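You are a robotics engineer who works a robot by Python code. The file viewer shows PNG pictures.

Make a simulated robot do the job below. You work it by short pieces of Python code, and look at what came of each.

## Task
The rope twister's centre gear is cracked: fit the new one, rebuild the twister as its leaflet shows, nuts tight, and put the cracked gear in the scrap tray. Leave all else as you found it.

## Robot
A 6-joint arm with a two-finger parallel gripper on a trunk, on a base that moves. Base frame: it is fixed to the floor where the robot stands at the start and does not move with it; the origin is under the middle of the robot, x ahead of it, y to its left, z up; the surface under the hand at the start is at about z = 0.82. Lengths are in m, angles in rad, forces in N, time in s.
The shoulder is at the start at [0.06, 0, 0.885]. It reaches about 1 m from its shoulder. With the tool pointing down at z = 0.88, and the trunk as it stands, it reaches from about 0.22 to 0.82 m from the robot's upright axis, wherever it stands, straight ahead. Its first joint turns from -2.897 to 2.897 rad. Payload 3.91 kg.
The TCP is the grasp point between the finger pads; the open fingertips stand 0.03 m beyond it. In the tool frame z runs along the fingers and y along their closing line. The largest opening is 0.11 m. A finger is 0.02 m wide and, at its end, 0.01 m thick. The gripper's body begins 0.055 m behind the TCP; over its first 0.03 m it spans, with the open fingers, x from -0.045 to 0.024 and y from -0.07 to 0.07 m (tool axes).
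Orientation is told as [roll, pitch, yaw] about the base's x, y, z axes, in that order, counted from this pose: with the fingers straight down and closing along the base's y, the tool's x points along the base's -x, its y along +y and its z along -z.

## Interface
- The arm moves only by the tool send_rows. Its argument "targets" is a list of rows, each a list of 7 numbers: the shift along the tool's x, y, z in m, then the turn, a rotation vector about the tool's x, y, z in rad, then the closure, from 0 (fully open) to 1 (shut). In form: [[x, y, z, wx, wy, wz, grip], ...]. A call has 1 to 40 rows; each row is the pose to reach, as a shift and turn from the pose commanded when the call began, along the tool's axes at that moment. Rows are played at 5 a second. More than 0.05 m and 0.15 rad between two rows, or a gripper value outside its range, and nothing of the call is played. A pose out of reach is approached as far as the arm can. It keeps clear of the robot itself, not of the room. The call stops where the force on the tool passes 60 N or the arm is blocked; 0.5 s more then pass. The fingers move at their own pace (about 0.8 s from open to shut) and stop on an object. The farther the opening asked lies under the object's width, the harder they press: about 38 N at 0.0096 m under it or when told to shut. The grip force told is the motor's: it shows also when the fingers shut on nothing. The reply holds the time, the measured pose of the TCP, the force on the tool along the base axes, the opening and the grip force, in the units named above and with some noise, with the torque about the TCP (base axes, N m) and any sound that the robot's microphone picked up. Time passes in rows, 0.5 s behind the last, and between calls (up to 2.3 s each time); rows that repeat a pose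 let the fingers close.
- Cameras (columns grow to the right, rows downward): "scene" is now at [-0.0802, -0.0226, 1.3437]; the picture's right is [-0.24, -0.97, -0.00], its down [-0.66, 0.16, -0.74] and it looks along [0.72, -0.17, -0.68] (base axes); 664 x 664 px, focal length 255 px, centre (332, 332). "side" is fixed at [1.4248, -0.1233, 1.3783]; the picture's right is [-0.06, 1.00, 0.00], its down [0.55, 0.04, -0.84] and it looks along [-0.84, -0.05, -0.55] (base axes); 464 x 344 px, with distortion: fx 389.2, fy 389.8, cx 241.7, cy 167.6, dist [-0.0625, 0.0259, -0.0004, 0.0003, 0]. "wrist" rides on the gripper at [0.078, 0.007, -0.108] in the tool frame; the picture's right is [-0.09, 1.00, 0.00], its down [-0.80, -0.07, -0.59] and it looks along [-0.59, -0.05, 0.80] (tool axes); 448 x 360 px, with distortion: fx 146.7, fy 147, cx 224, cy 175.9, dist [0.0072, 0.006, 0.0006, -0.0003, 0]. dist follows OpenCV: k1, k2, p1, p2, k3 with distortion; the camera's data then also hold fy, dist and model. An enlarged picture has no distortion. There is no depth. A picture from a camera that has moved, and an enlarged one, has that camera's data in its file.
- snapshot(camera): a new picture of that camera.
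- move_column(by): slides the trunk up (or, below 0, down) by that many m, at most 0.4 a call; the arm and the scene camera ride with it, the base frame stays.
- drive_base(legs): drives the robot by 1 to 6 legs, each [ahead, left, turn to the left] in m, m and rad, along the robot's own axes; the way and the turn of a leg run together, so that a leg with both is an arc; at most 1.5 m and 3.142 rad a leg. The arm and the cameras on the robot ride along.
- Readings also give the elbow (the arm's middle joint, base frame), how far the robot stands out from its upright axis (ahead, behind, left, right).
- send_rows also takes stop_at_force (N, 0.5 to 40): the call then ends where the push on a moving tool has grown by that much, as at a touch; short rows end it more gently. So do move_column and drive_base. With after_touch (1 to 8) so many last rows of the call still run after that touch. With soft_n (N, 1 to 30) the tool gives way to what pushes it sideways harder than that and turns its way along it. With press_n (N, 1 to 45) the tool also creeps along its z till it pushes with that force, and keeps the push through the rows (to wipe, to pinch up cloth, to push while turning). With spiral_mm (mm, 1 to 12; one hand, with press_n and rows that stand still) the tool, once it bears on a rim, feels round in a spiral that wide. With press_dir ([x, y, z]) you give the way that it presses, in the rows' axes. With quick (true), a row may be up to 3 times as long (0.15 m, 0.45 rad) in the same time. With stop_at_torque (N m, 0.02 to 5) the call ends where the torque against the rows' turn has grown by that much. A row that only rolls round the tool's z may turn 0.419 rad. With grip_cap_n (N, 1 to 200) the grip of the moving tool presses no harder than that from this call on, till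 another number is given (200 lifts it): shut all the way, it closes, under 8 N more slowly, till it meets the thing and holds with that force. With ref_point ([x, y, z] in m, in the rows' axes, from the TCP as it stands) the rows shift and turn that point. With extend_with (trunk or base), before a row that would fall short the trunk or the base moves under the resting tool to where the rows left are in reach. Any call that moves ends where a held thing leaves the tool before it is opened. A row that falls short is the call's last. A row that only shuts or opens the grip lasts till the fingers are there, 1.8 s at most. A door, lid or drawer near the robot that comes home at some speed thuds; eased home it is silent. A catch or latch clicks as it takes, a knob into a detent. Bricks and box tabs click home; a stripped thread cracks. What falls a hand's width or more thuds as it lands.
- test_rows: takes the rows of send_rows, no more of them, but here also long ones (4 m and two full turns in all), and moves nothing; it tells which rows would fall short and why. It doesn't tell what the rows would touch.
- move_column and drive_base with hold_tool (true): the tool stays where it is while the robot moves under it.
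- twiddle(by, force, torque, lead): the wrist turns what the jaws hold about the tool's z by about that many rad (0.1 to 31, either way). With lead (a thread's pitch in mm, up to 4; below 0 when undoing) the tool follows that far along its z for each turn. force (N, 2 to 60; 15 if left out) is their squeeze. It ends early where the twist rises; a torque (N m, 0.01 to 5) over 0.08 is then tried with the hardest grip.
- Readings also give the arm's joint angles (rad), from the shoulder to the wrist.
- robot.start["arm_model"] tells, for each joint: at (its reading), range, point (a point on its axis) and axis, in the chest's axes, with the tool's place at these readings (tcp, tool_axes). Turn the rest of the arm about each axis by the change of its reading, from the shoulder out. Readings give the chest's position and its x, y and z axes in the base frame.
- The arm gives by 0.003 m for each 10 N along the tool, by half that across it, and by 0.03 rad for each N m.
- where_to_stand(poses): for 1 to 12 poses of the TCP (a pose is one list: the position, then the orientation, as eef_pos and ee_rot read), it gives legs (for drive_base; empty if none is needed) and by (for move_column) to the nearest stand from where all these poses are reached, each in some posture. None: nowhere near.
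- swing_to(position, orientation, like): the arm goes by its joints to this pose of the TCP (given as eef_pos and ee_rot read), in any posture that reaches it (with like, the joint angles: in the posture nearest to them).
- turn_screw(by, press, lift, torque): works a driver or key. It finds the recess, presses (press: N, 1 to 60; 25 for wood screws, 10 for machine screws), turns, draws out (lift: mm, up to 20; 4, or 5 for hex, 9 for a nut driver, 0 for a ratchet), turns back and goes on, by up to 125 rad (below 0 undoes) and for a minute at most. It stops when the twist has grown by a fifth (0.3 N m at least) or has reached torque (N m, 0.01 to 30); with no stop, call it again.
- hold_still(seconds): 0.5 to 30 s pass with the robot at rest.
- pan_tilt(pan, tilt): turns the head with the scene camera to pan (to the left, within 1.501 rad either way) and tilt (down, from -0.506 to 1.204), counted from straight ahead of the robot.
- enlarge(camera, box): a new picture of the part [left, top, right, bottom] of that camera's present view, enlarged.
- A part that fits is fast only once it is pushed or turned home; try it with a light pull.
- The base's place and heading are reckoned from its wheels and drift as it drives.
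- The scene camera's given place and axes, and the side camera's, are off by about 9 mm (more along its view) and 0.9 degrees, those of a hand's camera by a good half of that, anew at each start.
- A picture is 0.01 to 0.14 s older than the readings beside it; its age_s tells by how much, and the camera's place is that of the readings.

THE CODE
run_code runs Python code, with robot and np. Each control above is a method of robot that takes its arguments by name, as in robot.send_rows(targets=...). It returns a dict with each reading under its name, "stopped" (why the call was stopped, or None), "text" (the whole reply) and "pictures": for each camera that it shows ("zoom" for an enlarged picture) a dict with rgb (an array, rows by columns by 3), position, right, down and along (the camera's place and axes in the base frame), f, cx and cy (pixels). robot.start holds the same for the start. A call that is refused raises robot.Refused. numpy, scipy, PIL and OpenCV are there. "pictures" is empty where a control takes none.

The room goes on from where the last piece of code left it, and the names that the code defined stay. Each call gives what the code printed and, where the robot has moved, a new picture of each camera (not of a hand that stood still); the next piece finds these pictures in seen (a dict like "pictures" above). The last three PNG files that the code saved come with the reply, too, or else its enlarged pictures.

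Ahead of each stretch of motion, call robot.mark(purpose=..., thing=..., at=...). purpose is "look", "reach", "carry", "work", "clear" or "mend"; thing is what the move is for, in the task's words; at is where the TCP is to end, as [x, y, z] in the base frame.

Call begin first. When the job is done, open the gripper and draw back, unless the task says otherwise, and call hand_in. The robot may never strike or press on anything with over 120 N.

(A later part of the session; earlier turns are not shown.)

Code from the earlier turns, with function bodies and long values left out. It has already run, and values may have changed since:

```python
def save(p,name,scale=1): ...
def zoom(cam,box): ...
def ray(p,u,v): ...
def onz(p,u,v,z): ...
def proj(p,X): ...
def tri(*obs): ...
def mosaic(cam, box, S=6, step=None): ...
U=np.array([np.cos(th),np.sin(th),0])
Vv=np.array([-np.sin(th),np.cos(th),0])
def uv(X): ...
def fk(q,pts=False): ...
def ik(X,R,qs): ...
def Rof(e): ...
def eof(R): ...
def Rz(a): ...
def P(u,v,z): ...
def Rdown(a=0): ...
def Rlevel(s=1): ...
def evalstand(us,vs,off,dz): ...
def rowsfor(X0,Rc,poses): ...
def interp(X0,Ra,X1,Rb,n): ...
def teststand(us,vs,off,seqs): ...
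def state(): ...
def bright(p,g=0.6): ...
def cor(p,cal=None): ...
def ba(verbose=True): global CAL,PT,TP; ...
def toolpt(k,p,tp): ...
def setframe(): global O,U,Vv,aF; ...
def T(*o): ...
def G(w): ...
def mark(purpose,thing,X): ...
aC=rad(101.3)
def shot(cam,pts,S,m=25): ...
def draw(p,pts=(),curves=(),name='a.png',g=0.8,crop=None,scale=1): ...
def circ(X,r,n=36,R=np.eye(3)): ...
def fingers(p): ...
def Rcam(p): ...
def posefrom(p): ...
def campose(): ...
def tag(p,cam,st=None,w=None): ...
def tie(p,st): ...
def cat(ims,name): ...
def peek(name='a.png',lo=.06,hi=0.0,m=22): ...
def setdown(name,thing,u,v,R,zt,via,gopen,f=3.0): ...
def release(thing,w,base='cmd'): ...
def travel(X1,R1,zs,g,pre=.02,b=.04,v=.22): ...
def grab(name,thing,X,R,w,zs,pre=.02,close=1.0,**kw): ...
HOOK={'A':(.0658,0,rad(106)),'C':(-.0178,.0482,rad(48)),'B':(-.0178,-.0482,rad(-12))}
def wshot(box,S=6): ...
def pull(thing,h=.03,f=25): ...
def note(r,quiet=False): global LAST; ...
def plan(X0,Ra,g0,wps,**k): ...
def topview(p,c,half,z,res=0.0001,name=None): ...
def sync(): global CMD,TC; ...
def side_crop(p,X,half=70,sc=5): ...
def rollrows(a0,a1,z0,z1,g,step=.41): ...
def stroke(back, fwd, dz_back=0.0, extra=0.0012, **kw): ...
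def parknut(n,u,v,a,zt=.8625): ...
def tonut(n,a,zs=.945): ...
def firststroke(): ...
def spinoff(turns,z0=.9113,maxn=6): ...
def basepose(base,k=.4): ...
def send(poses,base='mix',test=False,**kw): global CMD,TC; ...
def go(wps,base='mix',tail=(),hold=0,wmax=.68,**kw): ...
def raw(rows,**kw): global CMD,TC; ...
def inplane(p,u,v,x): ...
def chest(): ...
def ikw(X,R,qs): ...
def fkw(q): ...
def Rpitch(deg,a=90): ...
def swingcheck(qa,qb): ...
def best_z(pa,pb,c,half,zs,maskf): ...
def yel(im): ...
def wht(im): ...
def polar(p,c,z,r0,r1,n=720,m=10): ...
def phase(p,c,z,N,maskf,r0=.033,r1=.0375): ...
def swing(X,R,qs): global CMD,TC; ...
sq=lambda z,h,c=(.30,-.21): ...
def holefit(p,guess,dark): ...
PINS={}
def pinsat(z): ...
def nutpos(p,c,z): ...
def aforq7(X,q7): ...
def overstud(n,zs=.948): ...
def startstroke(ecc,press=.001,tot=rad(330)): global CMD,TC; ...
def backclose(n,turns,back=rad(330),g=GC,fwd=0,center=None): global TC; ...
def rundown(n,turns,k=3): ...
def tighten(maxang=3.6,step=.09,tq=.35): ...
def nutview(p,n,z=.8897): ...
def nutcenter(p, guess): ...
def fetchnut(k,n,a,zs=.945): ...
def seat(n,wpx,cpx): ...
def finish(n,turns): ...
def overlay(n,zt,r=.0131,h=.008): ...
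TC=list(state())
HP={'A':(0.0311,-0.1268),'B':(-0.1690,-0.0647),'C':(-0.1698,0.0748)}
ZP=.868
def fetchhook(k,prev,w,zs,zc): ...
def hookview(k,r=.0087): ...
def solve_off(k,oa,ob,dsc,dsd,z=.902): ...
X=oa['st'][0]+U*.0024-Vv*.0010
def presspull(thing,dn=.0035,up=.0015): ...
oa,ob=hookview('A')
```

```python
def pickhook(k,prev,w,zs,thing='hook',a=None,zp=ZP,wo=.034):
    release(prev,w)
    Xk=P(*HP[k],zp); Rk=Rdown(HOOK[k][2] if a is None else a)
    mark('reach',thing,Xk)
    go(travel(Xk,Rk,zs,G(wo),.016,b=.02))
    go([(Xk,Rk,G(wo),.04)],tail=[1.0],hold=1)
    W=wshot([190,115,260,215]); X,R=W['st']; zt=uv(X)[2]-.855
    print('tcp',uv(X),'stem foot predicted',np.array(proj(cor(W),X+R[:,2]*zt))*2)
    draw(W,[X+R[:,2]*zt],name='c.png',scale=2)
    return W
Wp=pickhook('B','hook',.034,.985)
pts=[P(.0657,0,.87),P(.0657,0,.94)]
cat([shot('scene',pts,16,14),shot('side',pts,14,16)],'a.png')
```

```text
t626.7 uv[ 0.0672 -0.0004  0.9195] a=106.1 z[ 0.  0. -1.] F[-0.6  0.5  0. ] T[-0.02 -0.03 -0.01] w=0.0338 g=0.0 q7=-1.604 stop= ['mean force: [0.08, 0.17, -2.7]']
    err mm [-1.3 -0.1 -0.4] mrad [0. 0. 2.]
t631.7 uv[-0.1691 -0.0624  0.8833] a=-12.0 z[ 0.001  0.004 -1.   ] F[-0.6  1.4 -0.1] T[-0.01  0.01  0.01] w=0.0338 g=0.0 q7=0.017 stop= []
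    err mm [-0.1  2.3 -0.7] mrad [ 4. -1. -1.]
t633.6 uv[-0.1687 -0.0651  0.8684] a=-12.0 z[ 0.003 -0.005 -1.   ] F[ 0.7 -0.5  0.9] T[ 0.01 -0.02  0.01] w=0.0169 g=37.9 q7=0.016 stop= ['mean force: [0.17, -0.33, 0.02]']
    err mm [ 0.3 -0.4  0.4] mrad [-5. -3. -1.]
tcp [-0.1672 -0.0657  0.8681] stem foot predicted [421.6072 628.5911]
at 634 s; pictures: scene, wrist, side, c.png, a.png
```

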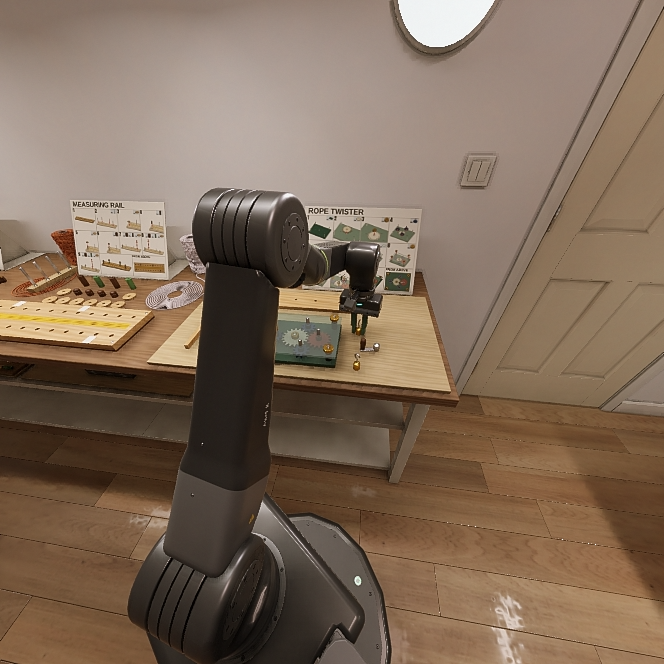

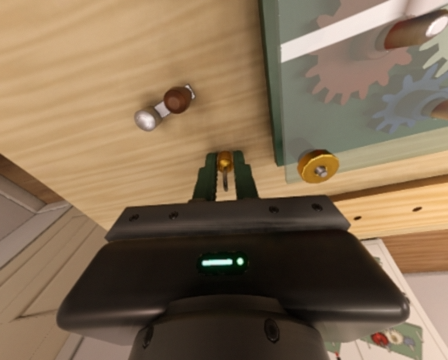

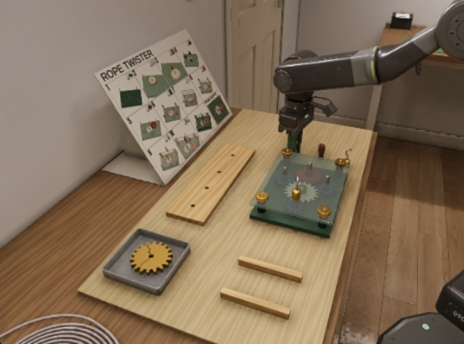

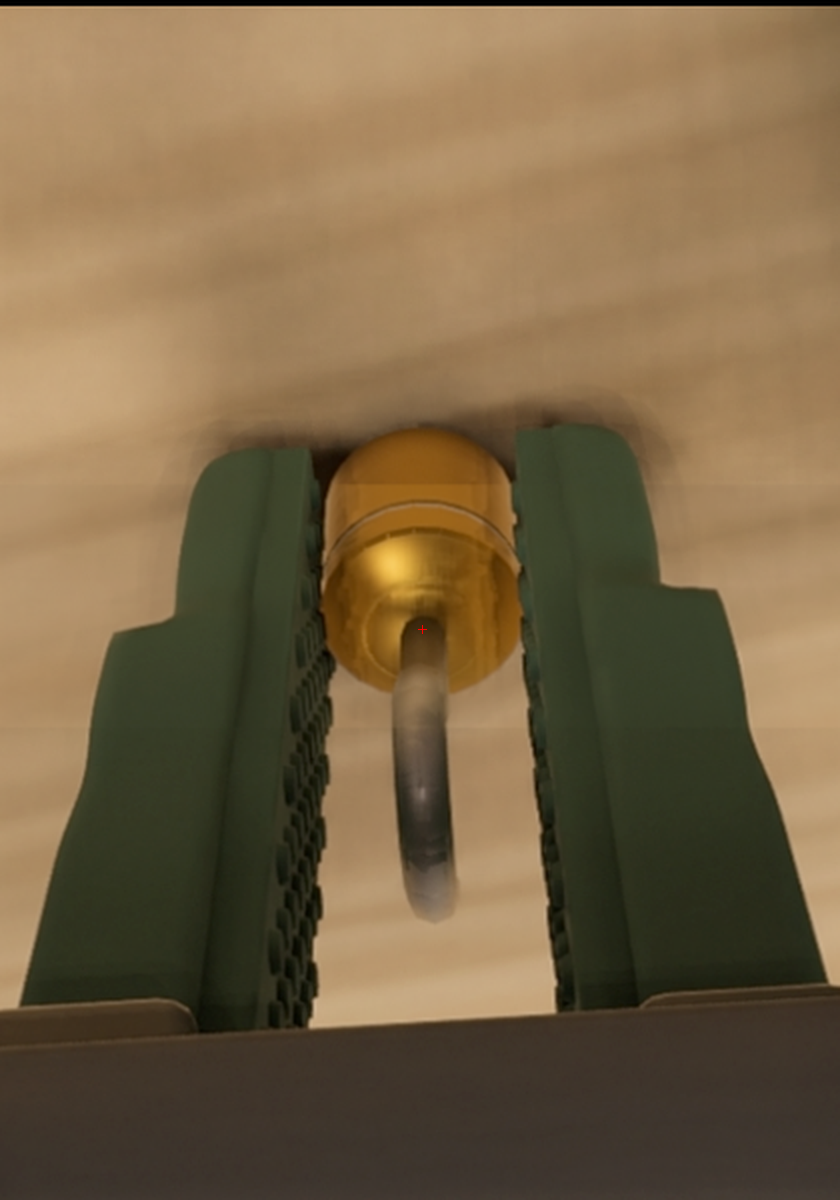

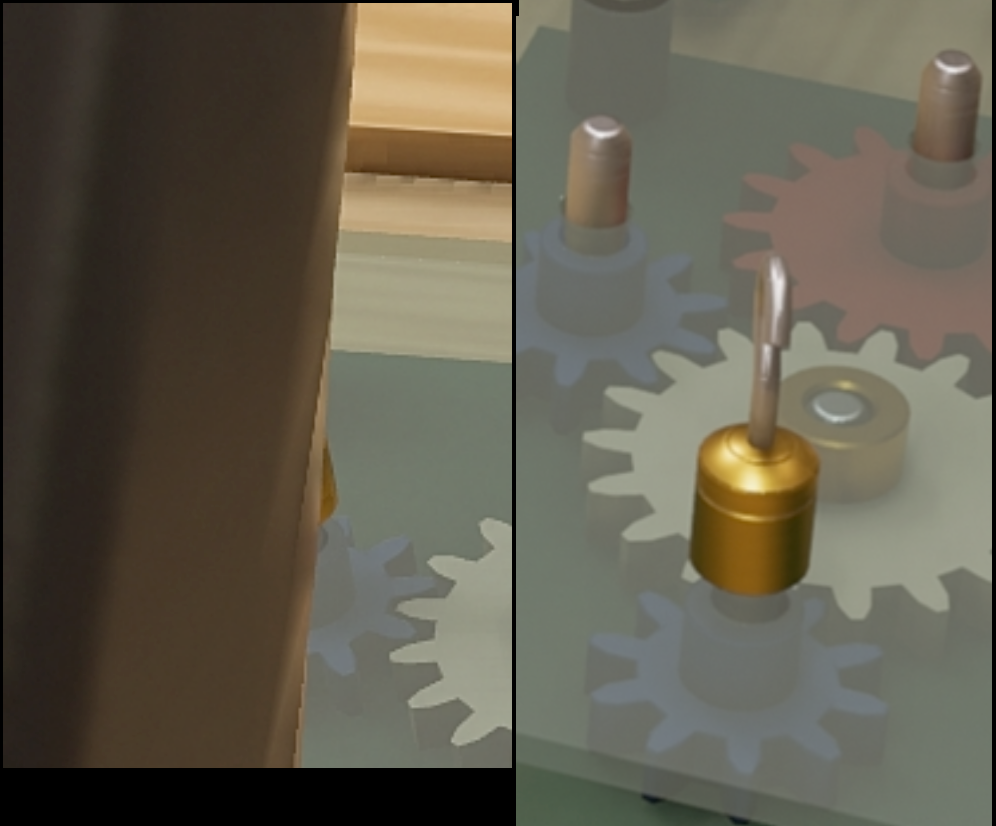

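```python
def carryhook(k,ex=0.,zc=.948,thing='hook',zh=.9345,pin=None):
    Xk,Rk=TC; Xs=P(*PINS[pin or k][:2],zh)-Rk[:,0]*ex
    mark('carry',thing,np.array([Xs[0],Xs[1],.915]))
    return go([(np.array([Xk[0],Xk[1],zc]),Rk,1.0,.15,.02),(np.array([Xs[0],Xs[1],zc]),Rk,1.0,.2,.008),(Xs,Rk,1.0,.06)])
carryhook('B')
oa,ob=hookview('B')
Wk3=wshot([190,115,260,215]); X,R=Wk3['st']; draw(Wk3,[X+R[:,2]*.0343,P(*PINS['B'])],name='c.png',scale=2)
```

```text
t635.8 uv[-0.0175 -0.0478  0.9346] a=-12.0 z[-0.001 -0.005 -1.   ] F[-0.2  1.  -0.7] T[ 0.02 -0.02 -0.01] w=0.0169 g=38.2 q7=0.283 stop= []
    err mm [ 0.5 -0.1  0.1] mrad [-5.  1. -1.]
[-0.0149 -0.0474  0.9326] [-0.0149 -0.0474  0.9326]
at 636 s; pictures: scene, wrist, side, a.png, b.png, c.png
```

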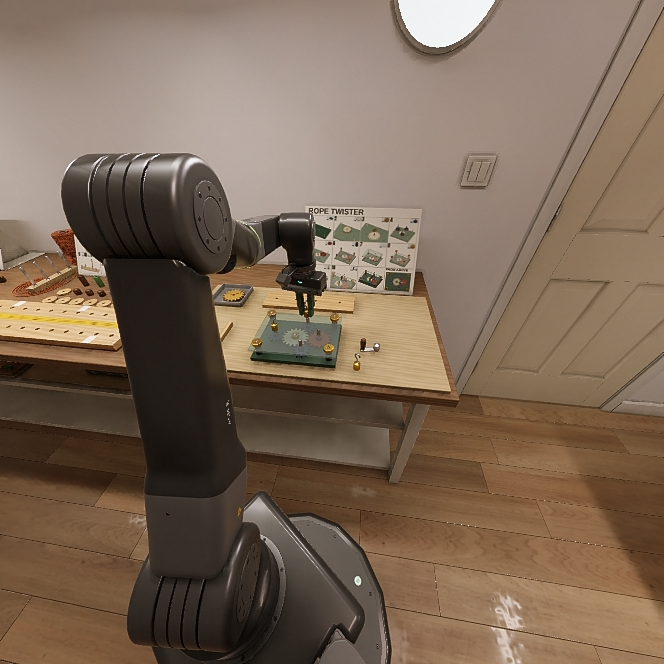

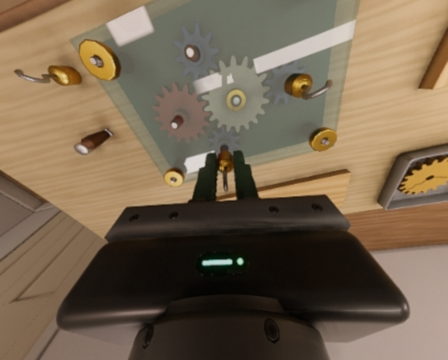

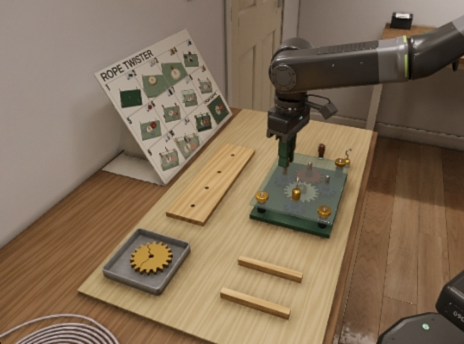

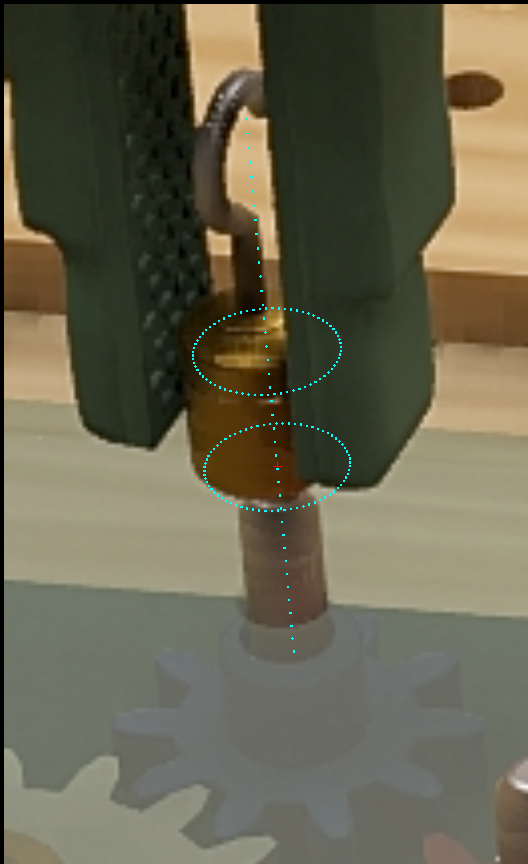

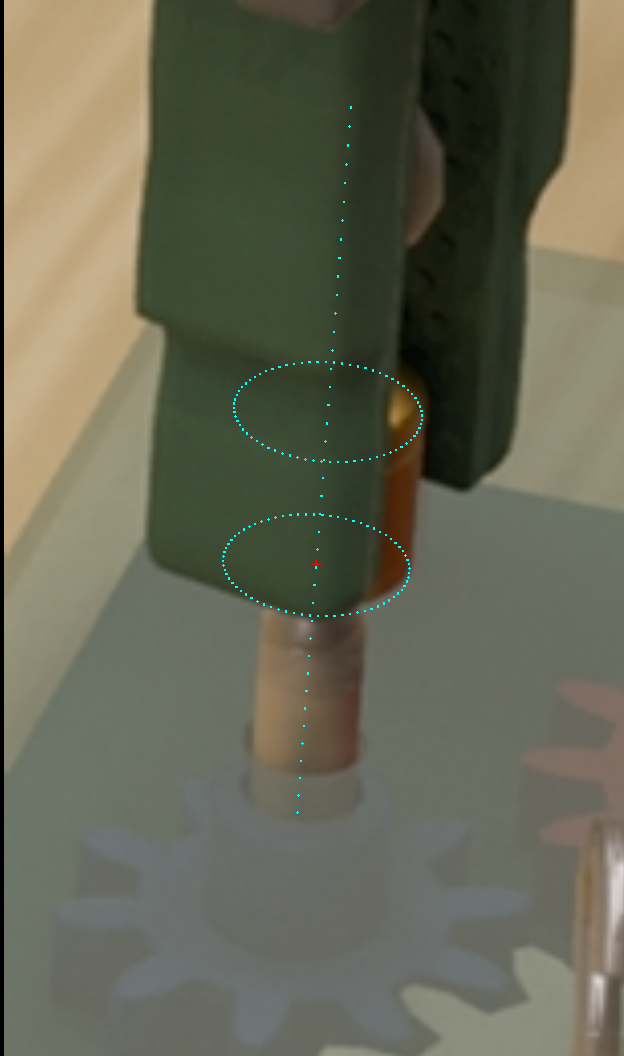

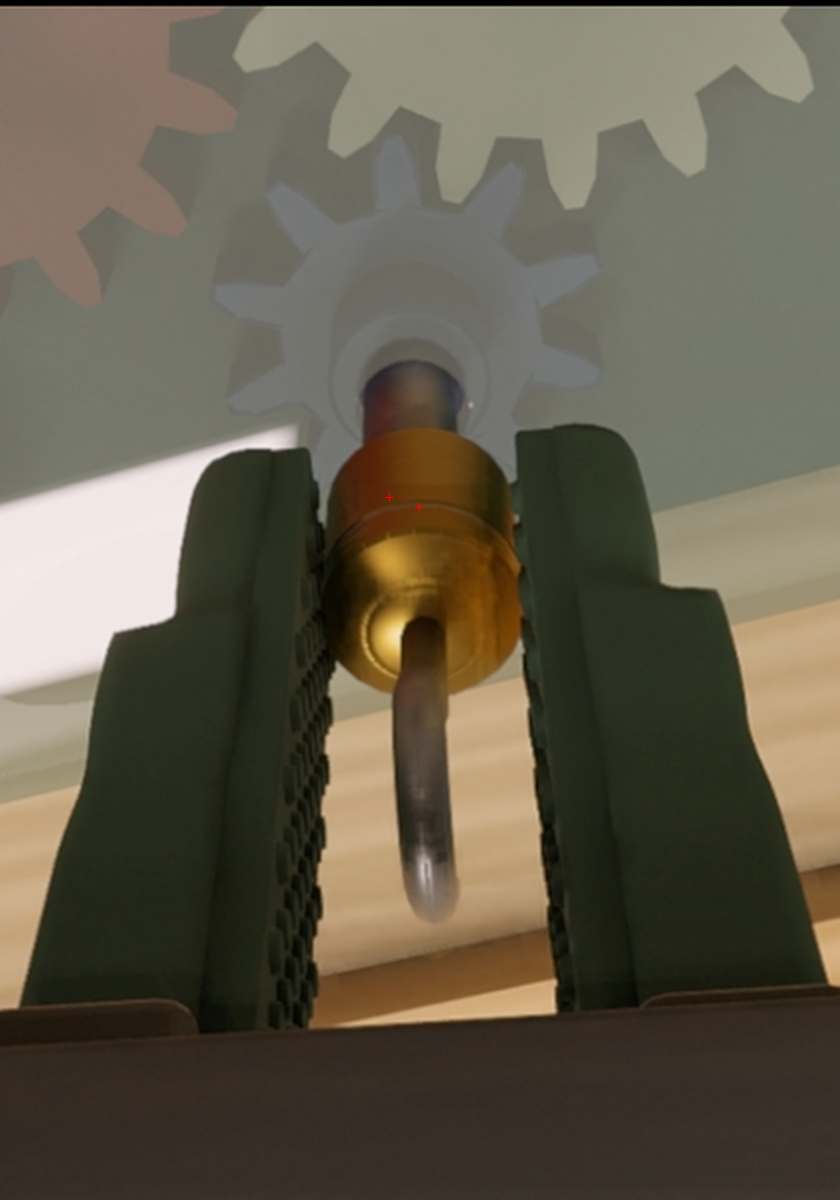

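```python
def insert(du,dv,zlo=.912,f=7):
    X=TC[0]+U*du+Vv*dv
    return go([(np.array([X[0],X[1],TC[0][2]-.0012]),TC[1],1.0,.012),(np.array([X[0],X[1],zlo]),TC[1],1.0,.015)],base='tc',stop_at_force=f)
r=insert(-.0011,-.0003)
if uv(state()[0])[2]<.9185:
    r=presspull('hook',up=.0035)
oa,ob=hookview('B')
```

```text
t638.0 uv[-0.0172 -0.0473  0.915 ] a=-12.0 z[ 0.003 -0.002 -1.   ] F[ 1.7 -0.4 -2. ] T[-0.03 -0.06  0.02] w=0.0169 g=37.7 q7=0.279 stop=stopped in row 8: the force on the tool changed by as much as was asked; the commanded pos ['heard: snap']
    err mm [ 1.7  0.6 -0.1] mrad [-2. -3.  0.]
t638.6 uv[-0.0171 -0.0473  0.9149] a=-12.0 z[ 0.001 -0.006 -1.   ] F[1.  0.2 5.7] T[ 0.04 -0.06  0.  ] w=0.0169 g=38.1 q7=0.279 stop= []
t639.5 uv[-0.0175 -0.0486  0.9168] a=-12.0 z[ 0.002 -0.002 -1.   ] F[-0.3  0.2 -9. ] T[ 0.01 -0.05  0.04] w=0.0169 g=38.0 q7=0.281 stop= ['mean force: [0.4, 0.18, -7.95]']
[-0.0166 -0.048   0.9152] [-0.0166 -0.048   0.9152]
at 640 s; pictures: scene, wrist, side, a.png, b.png
```

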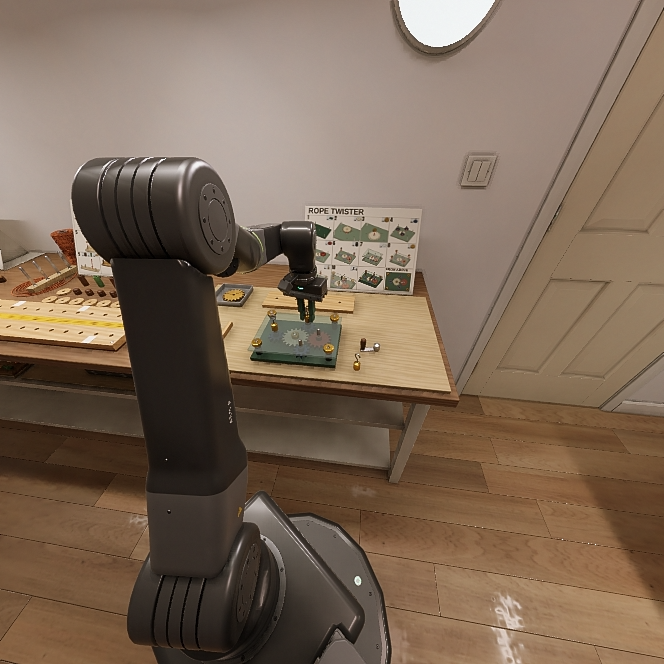

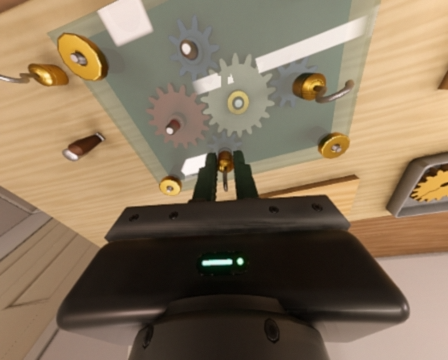

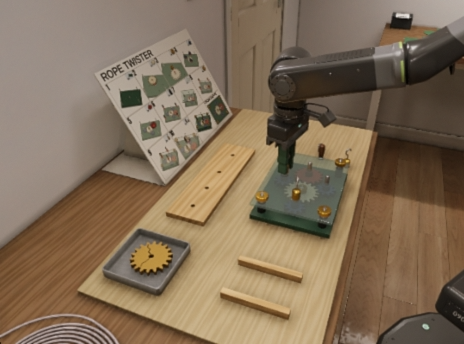

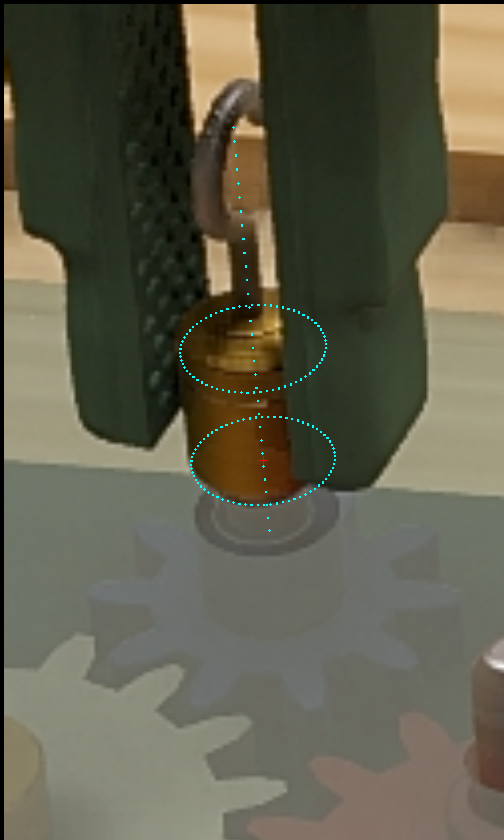

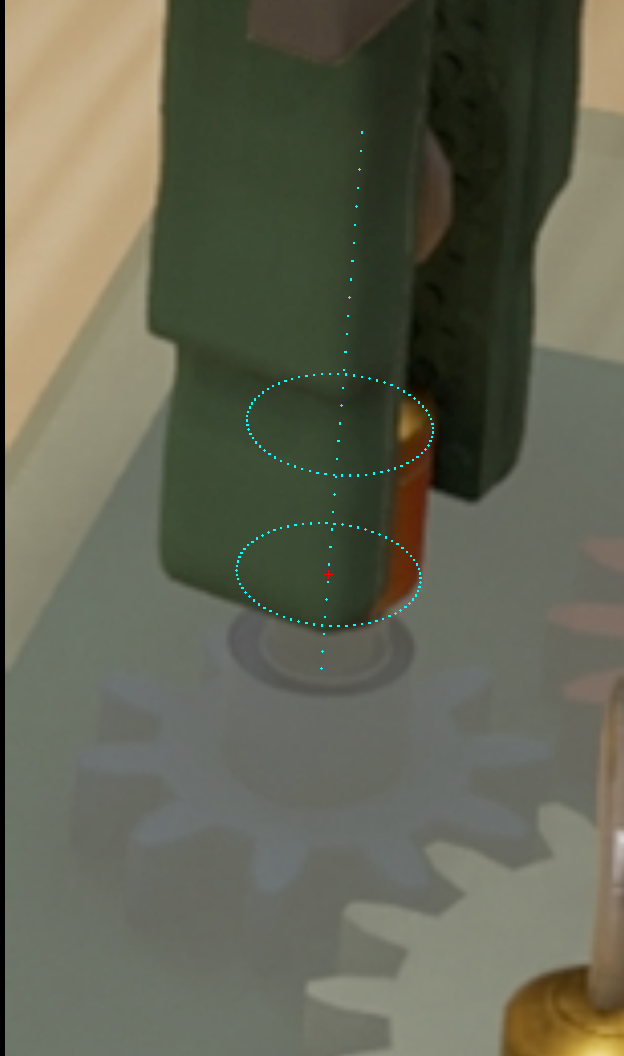

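```python
Wp=pickhook('C','hook',.034,.985)
pts=[P(.0657,0,.87),P(.0657,0,.94),P(-.018,-.048,.94),P(-.018,.048,.87)]
cat([shot('scene',pts,12,14),shot('side',pts,10,16)],'a.png')
```

```text
t641.0 uv[-0.0178 -0.0488  0.9172] a=-12.0 z[ 0.002 -0.002 -1.   ] F[-1.1 -0.9  0. ] T[-0.01  0.02 -0.03] w=0.0338 g=0.1 q7=0.279 stop= ['mean force: [0.2, -0.07, -0.57]']
    err mm [ 1.1 -0.8 -1.4] mrad [-2. -2. -1.]
t645.0 uv[-0.1711  0.0748  0.8871] a=48.1 z[ 0.001  0.004 -1.   ] F[-0.1  0.1 -0.3] T[ 0.01 -0.03  0.01] w=0.0338 g=0.1 q7=-1.093 stop= []
    err mm [-1.3  0.   3.1] mrad [ 4. -1.  2.]
t646.9 uv[-0.1695  0.0748  0.8707] a=48.2 z[-0.004 -0.003 -1.   ] F[ 0.9 -1.2  2. ] T[-0.03 -0.08  0.  ] w=0.0168 g=38.6 q7=-1.089 stop= ['mean force: [0.52, -0.7, 2.33]']
    err mm [0.3 0.  2.7] mrad [-3.  4.  3.]
tcp [-0.1675  0.0748  0.8693] stem foot predicted [421.4328 620.9662]
at 647 s; pictures: scene, wrist, side, c.png, a.png
```

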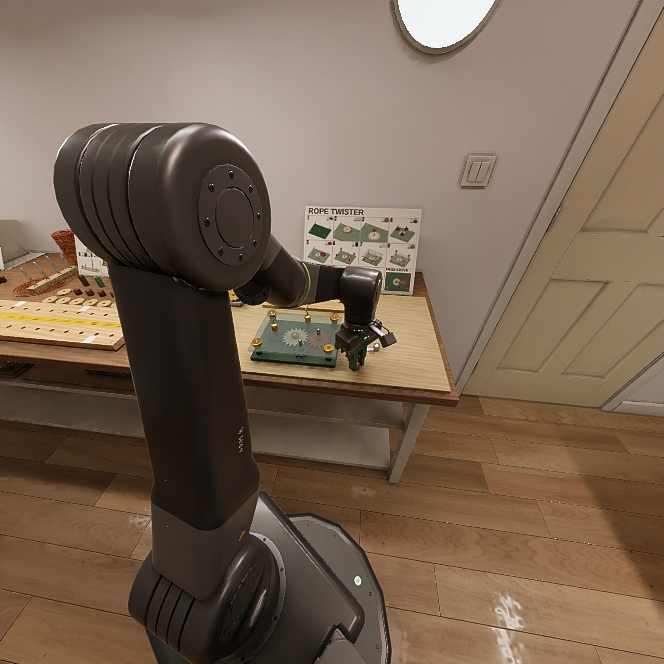

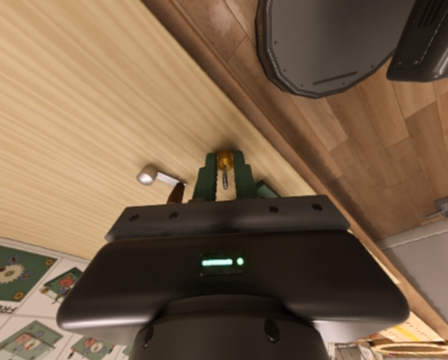

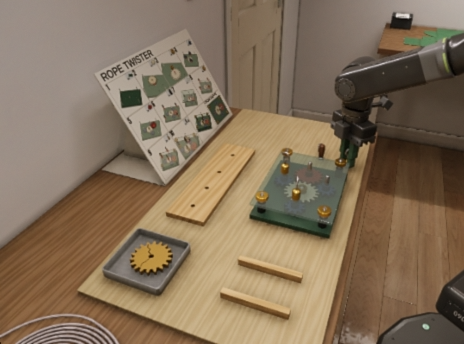

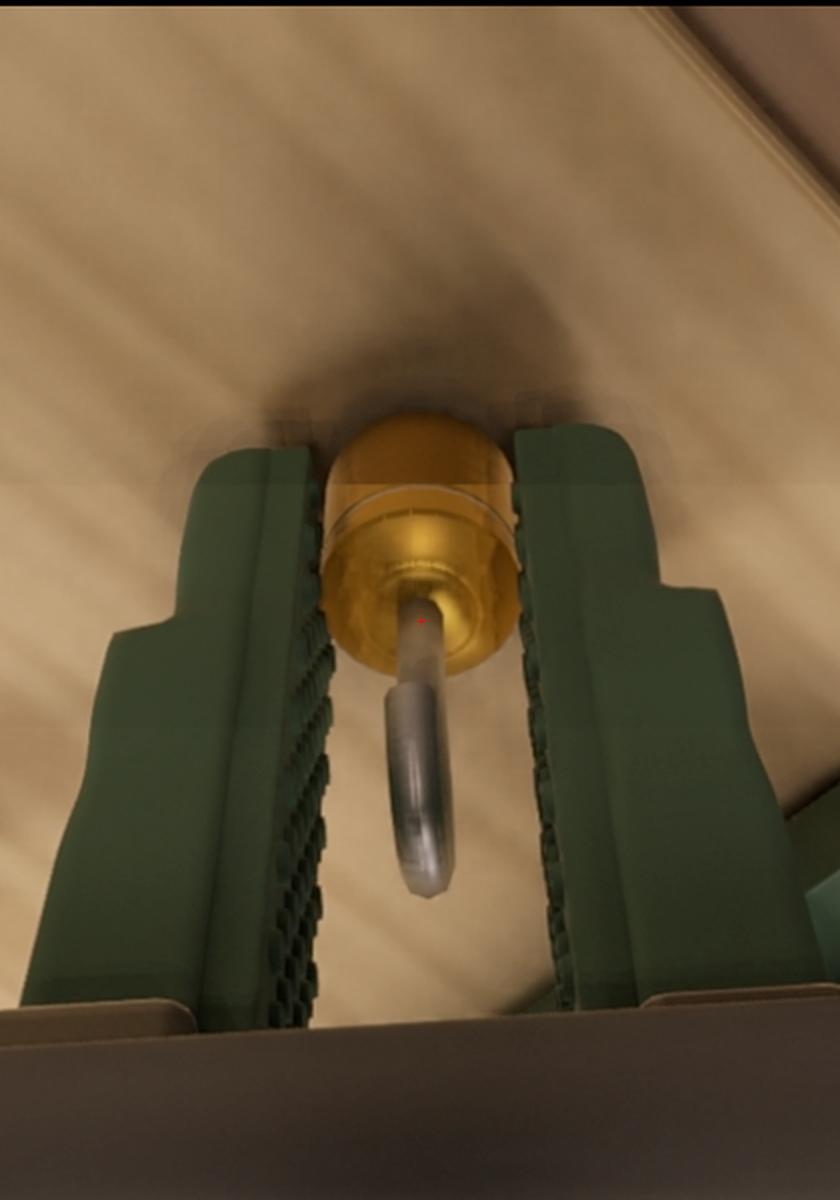

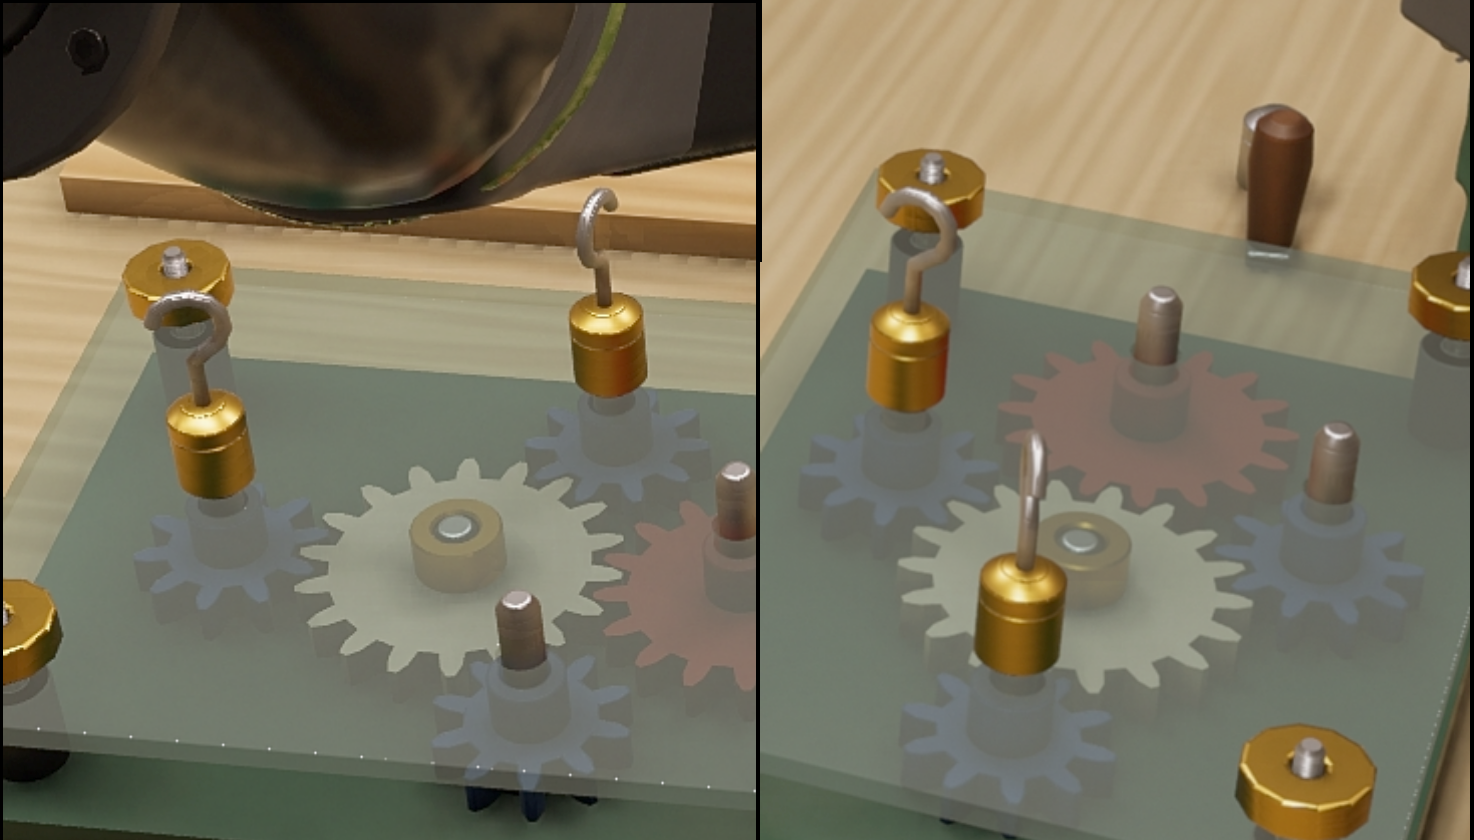

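```python
ZP=.870
carryhook('C',ex=.0003,zc=.95,zh=.9365)
oa,ob=hookview('C')
Wk3=wshot([190,115,260,215]); X,R=Wk3['st']; draw(Wk3,[X+R[:,2]*.0363,P(*PINS['C'])],name='c.png',scale=2)
```

```text
t649.3 uv[-0.0182  0.0465  0.9357] a=48.1 z[-0.003 -0.001 -1.   ] F[-0.6 -0.2 -0.5] T[-0.    0.01 -0.02] w=0.0168 g=38.2 q7=-0.75 stop= []
    err mm [-0.4 -2.1 -0.8] mrad [-1.  3.  2.]
[-0.0171  0.0477  0.9361] [-0.0171  0.0477  0.9361]
at 649 s; pictures: scene, wrist, side, a.png, b.png, c.png
```

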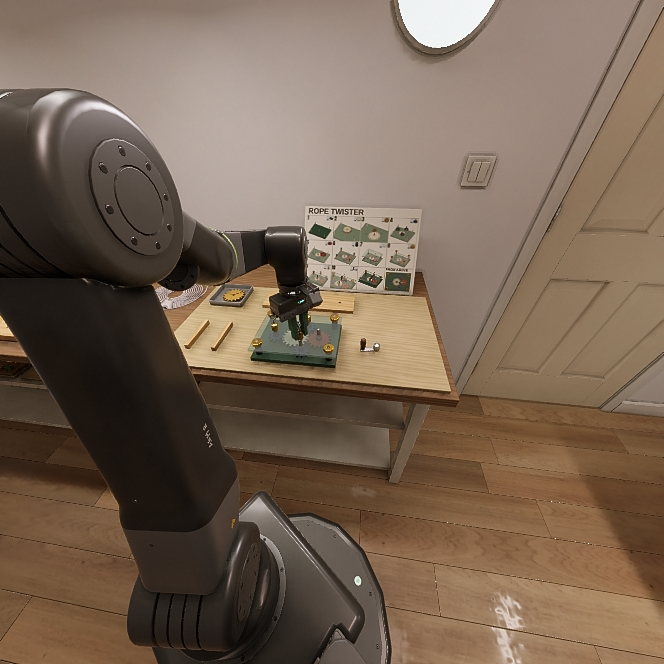

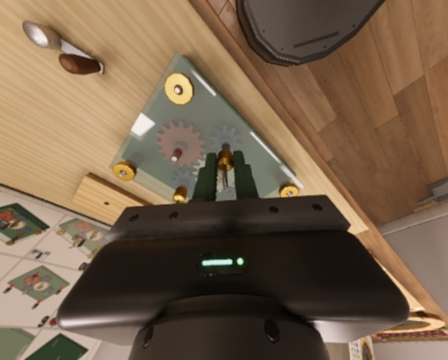

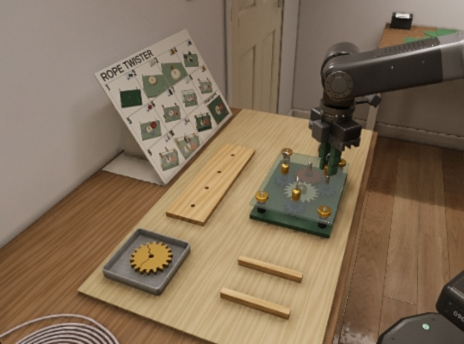

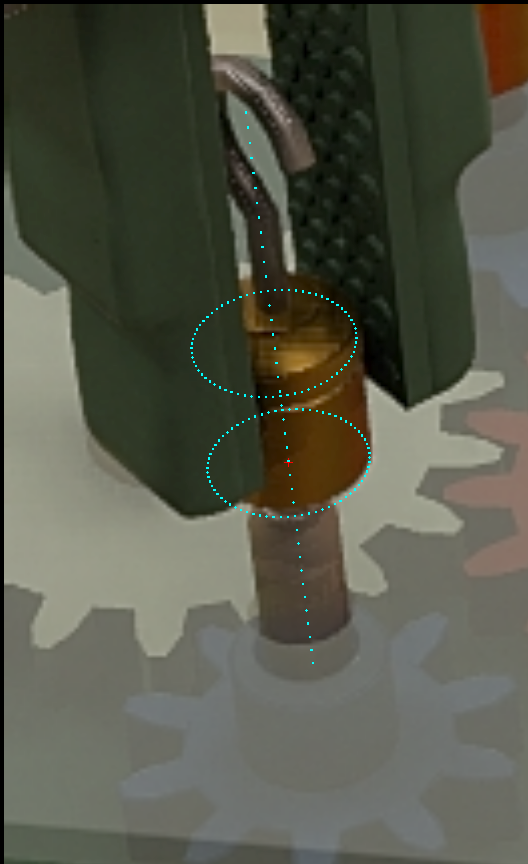

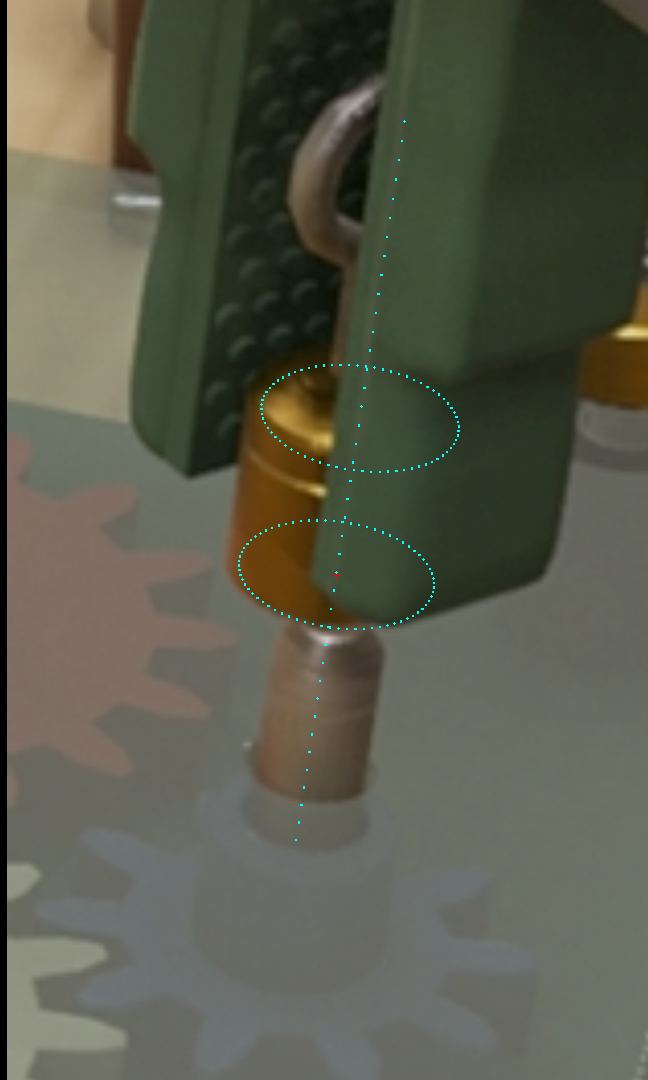

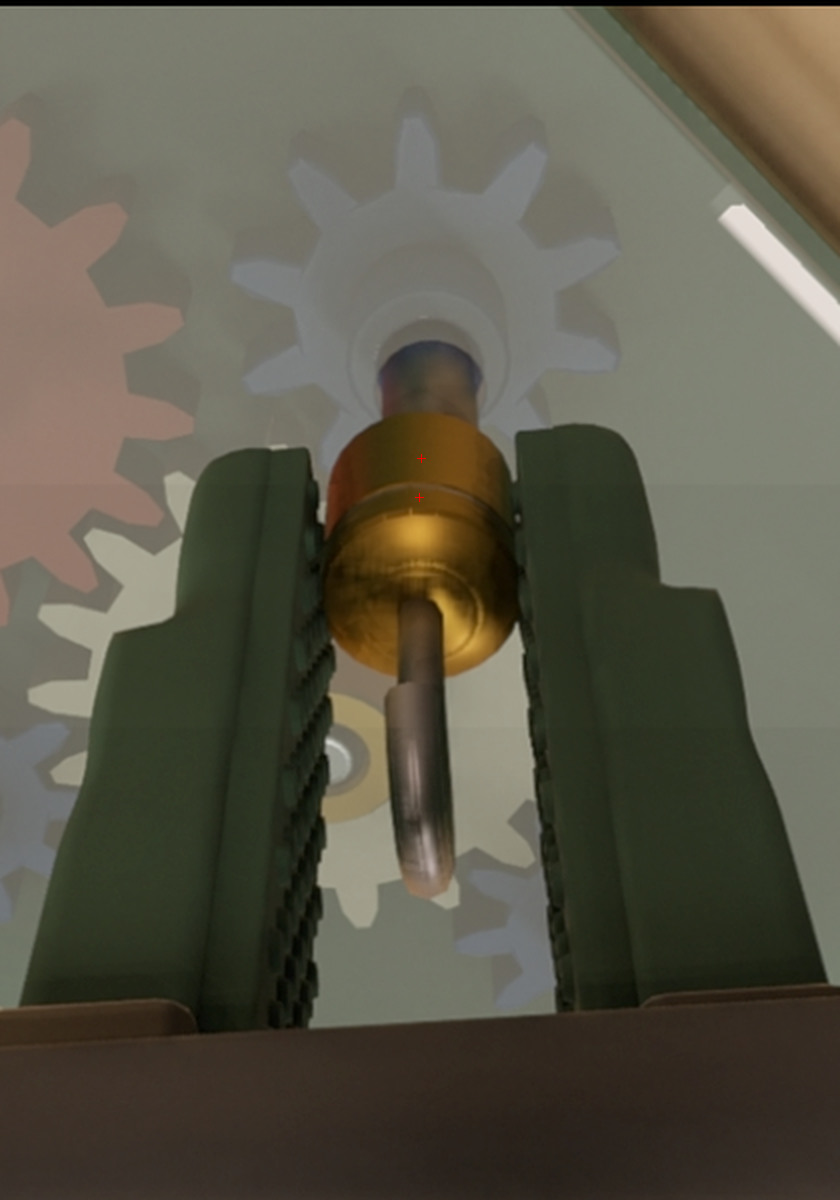

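```python
o=solve_off('C',oa,ob,4,-18)
r=insert(.0001,.0012,zlo=.9135)
if uv(state()[0])[2]<.9205:
    r=presspull('hook',up=.003)
oa,ob=hookview('C')
```

```text
[[-9.02 -2.83]
 [-1.26 11.38]] [ 0.0514 -1.576 ]
t651.7 uv[-0.0195  0.0483  0.918 ] a=48.1 z[-0.004 -0.003 -1.   ] F[-0.   0.1 -1.9] T[-0.08 -0.   -0.01] w=0.0168 g=38.3 q7=-0.749 stop=stopped in row 9: the force on the tool changed by as much as was asked; the commanded pos ['heard: snap']
    err mm [-1.8 -1.3 -0.1] mrad [-3.  4.  2.]
t652.4 uv[-0.0192  0.0484  0.9175] a=48.2 z[-0.006 -0.004 -1.   ] F[-1.1 -1.8  8.1] T[-0.03  0.05 -0.01] w=0.0168 g=38.4 q7=-0.747 stop= []
t653.3 uv[-0.019   0.0482  0.9184] a=48.1 z[-0.006 -0.002 -1.   ] F[-2.8 -2.2 -5.9] T[-0.04  0.1  -0.02] w=0.0168 g=37.9 q7=-0.745 stop= ['mean force: [-2.59, -1.08, -6.69]']
[-0.0161  0.0497  0.9179] [-0.0161  0.0497  0.9179]
at 653 s; pictures: scene, wrist, side, a.png, b.png
```

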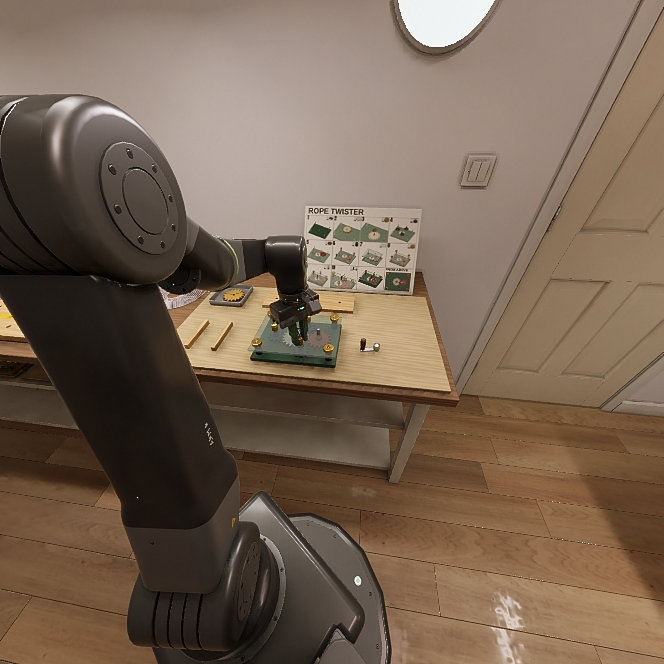

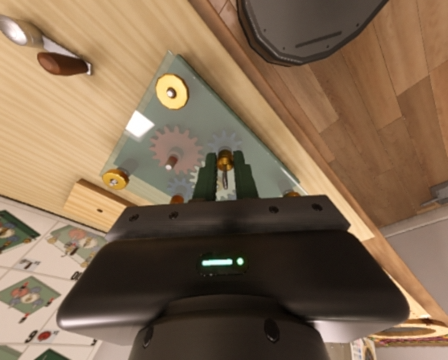

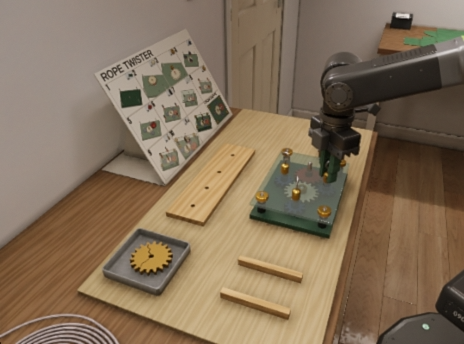

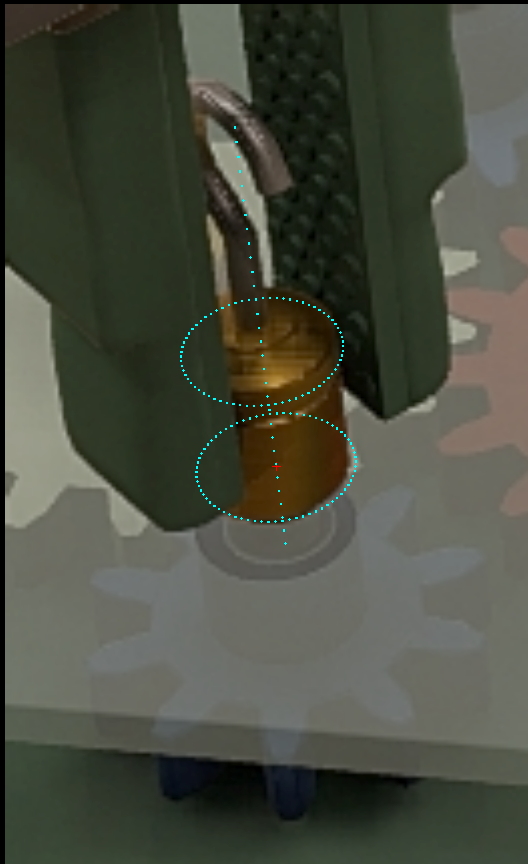

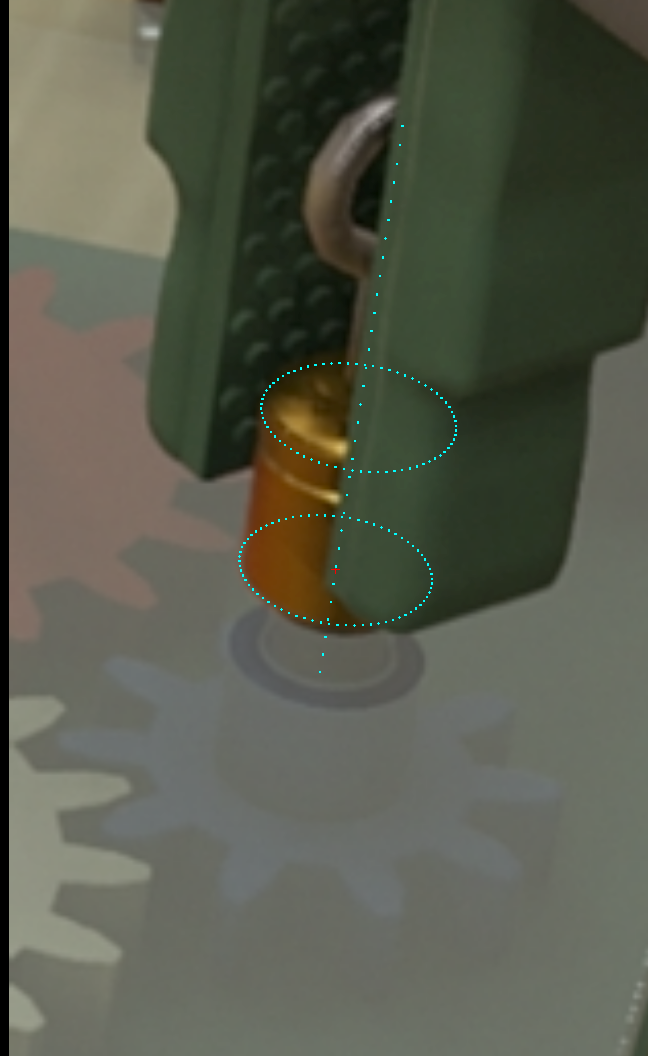

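```python
HP['crank']=(-0.2190,-0.0020)
Wp=pickhook('crank','hook',.034,.985,thing='crank',a=aC,zp=.866)
a,b=peek('a.png',lo=.04,m=30)
```

```text
t654.8 uv[-0.0191  0.0484  0.9185] a=48.2 z[-0.005 -0.002 -1.   ] F[ 0.6 -0.5  0.5] T[ 0.01  0.01 -0.01] w=0.0342 g=0.0 q7=-0.749 stop= ['mean force: [-0.4, -0.52, -0.35]']
    err mm [-1.4 -1.2 -2.6] mrad [-2.  5.  4.]
t658.0 uv[-0.2182 -0.      0.882 ] a=101.2 z[ 0.002  0.    -1.   ] F[0.4 0.1 0.1] T[-0.03 -0.01  0.01] w=0.0342 g=0.0 q7=-2.066 stop= []
    err mm [0.8 2.  0. ] mrad [ 0. -2. -1.]
t659.5 uv[-0.2179 -0.0023  0.8659] a=101.2 z[ 0.002  0.    -1.   ] F[-0.3 -0.4  0.4] T[-0.01  0.02 -0.01] w=0.0167 g=38.1 q7=-2.068 stop= ['mean force: [0.32, -0.46, -0.12]']
    err mm [ 1.1 -0.3 -0.1] mrad [ 0. -2. -1.]
tcp [-0.218  -0.002   0.8666] stem foot predicted [421.7017 638.2137]
at 660 s; pictures: scene, wrist, side, c.png, a.png
```

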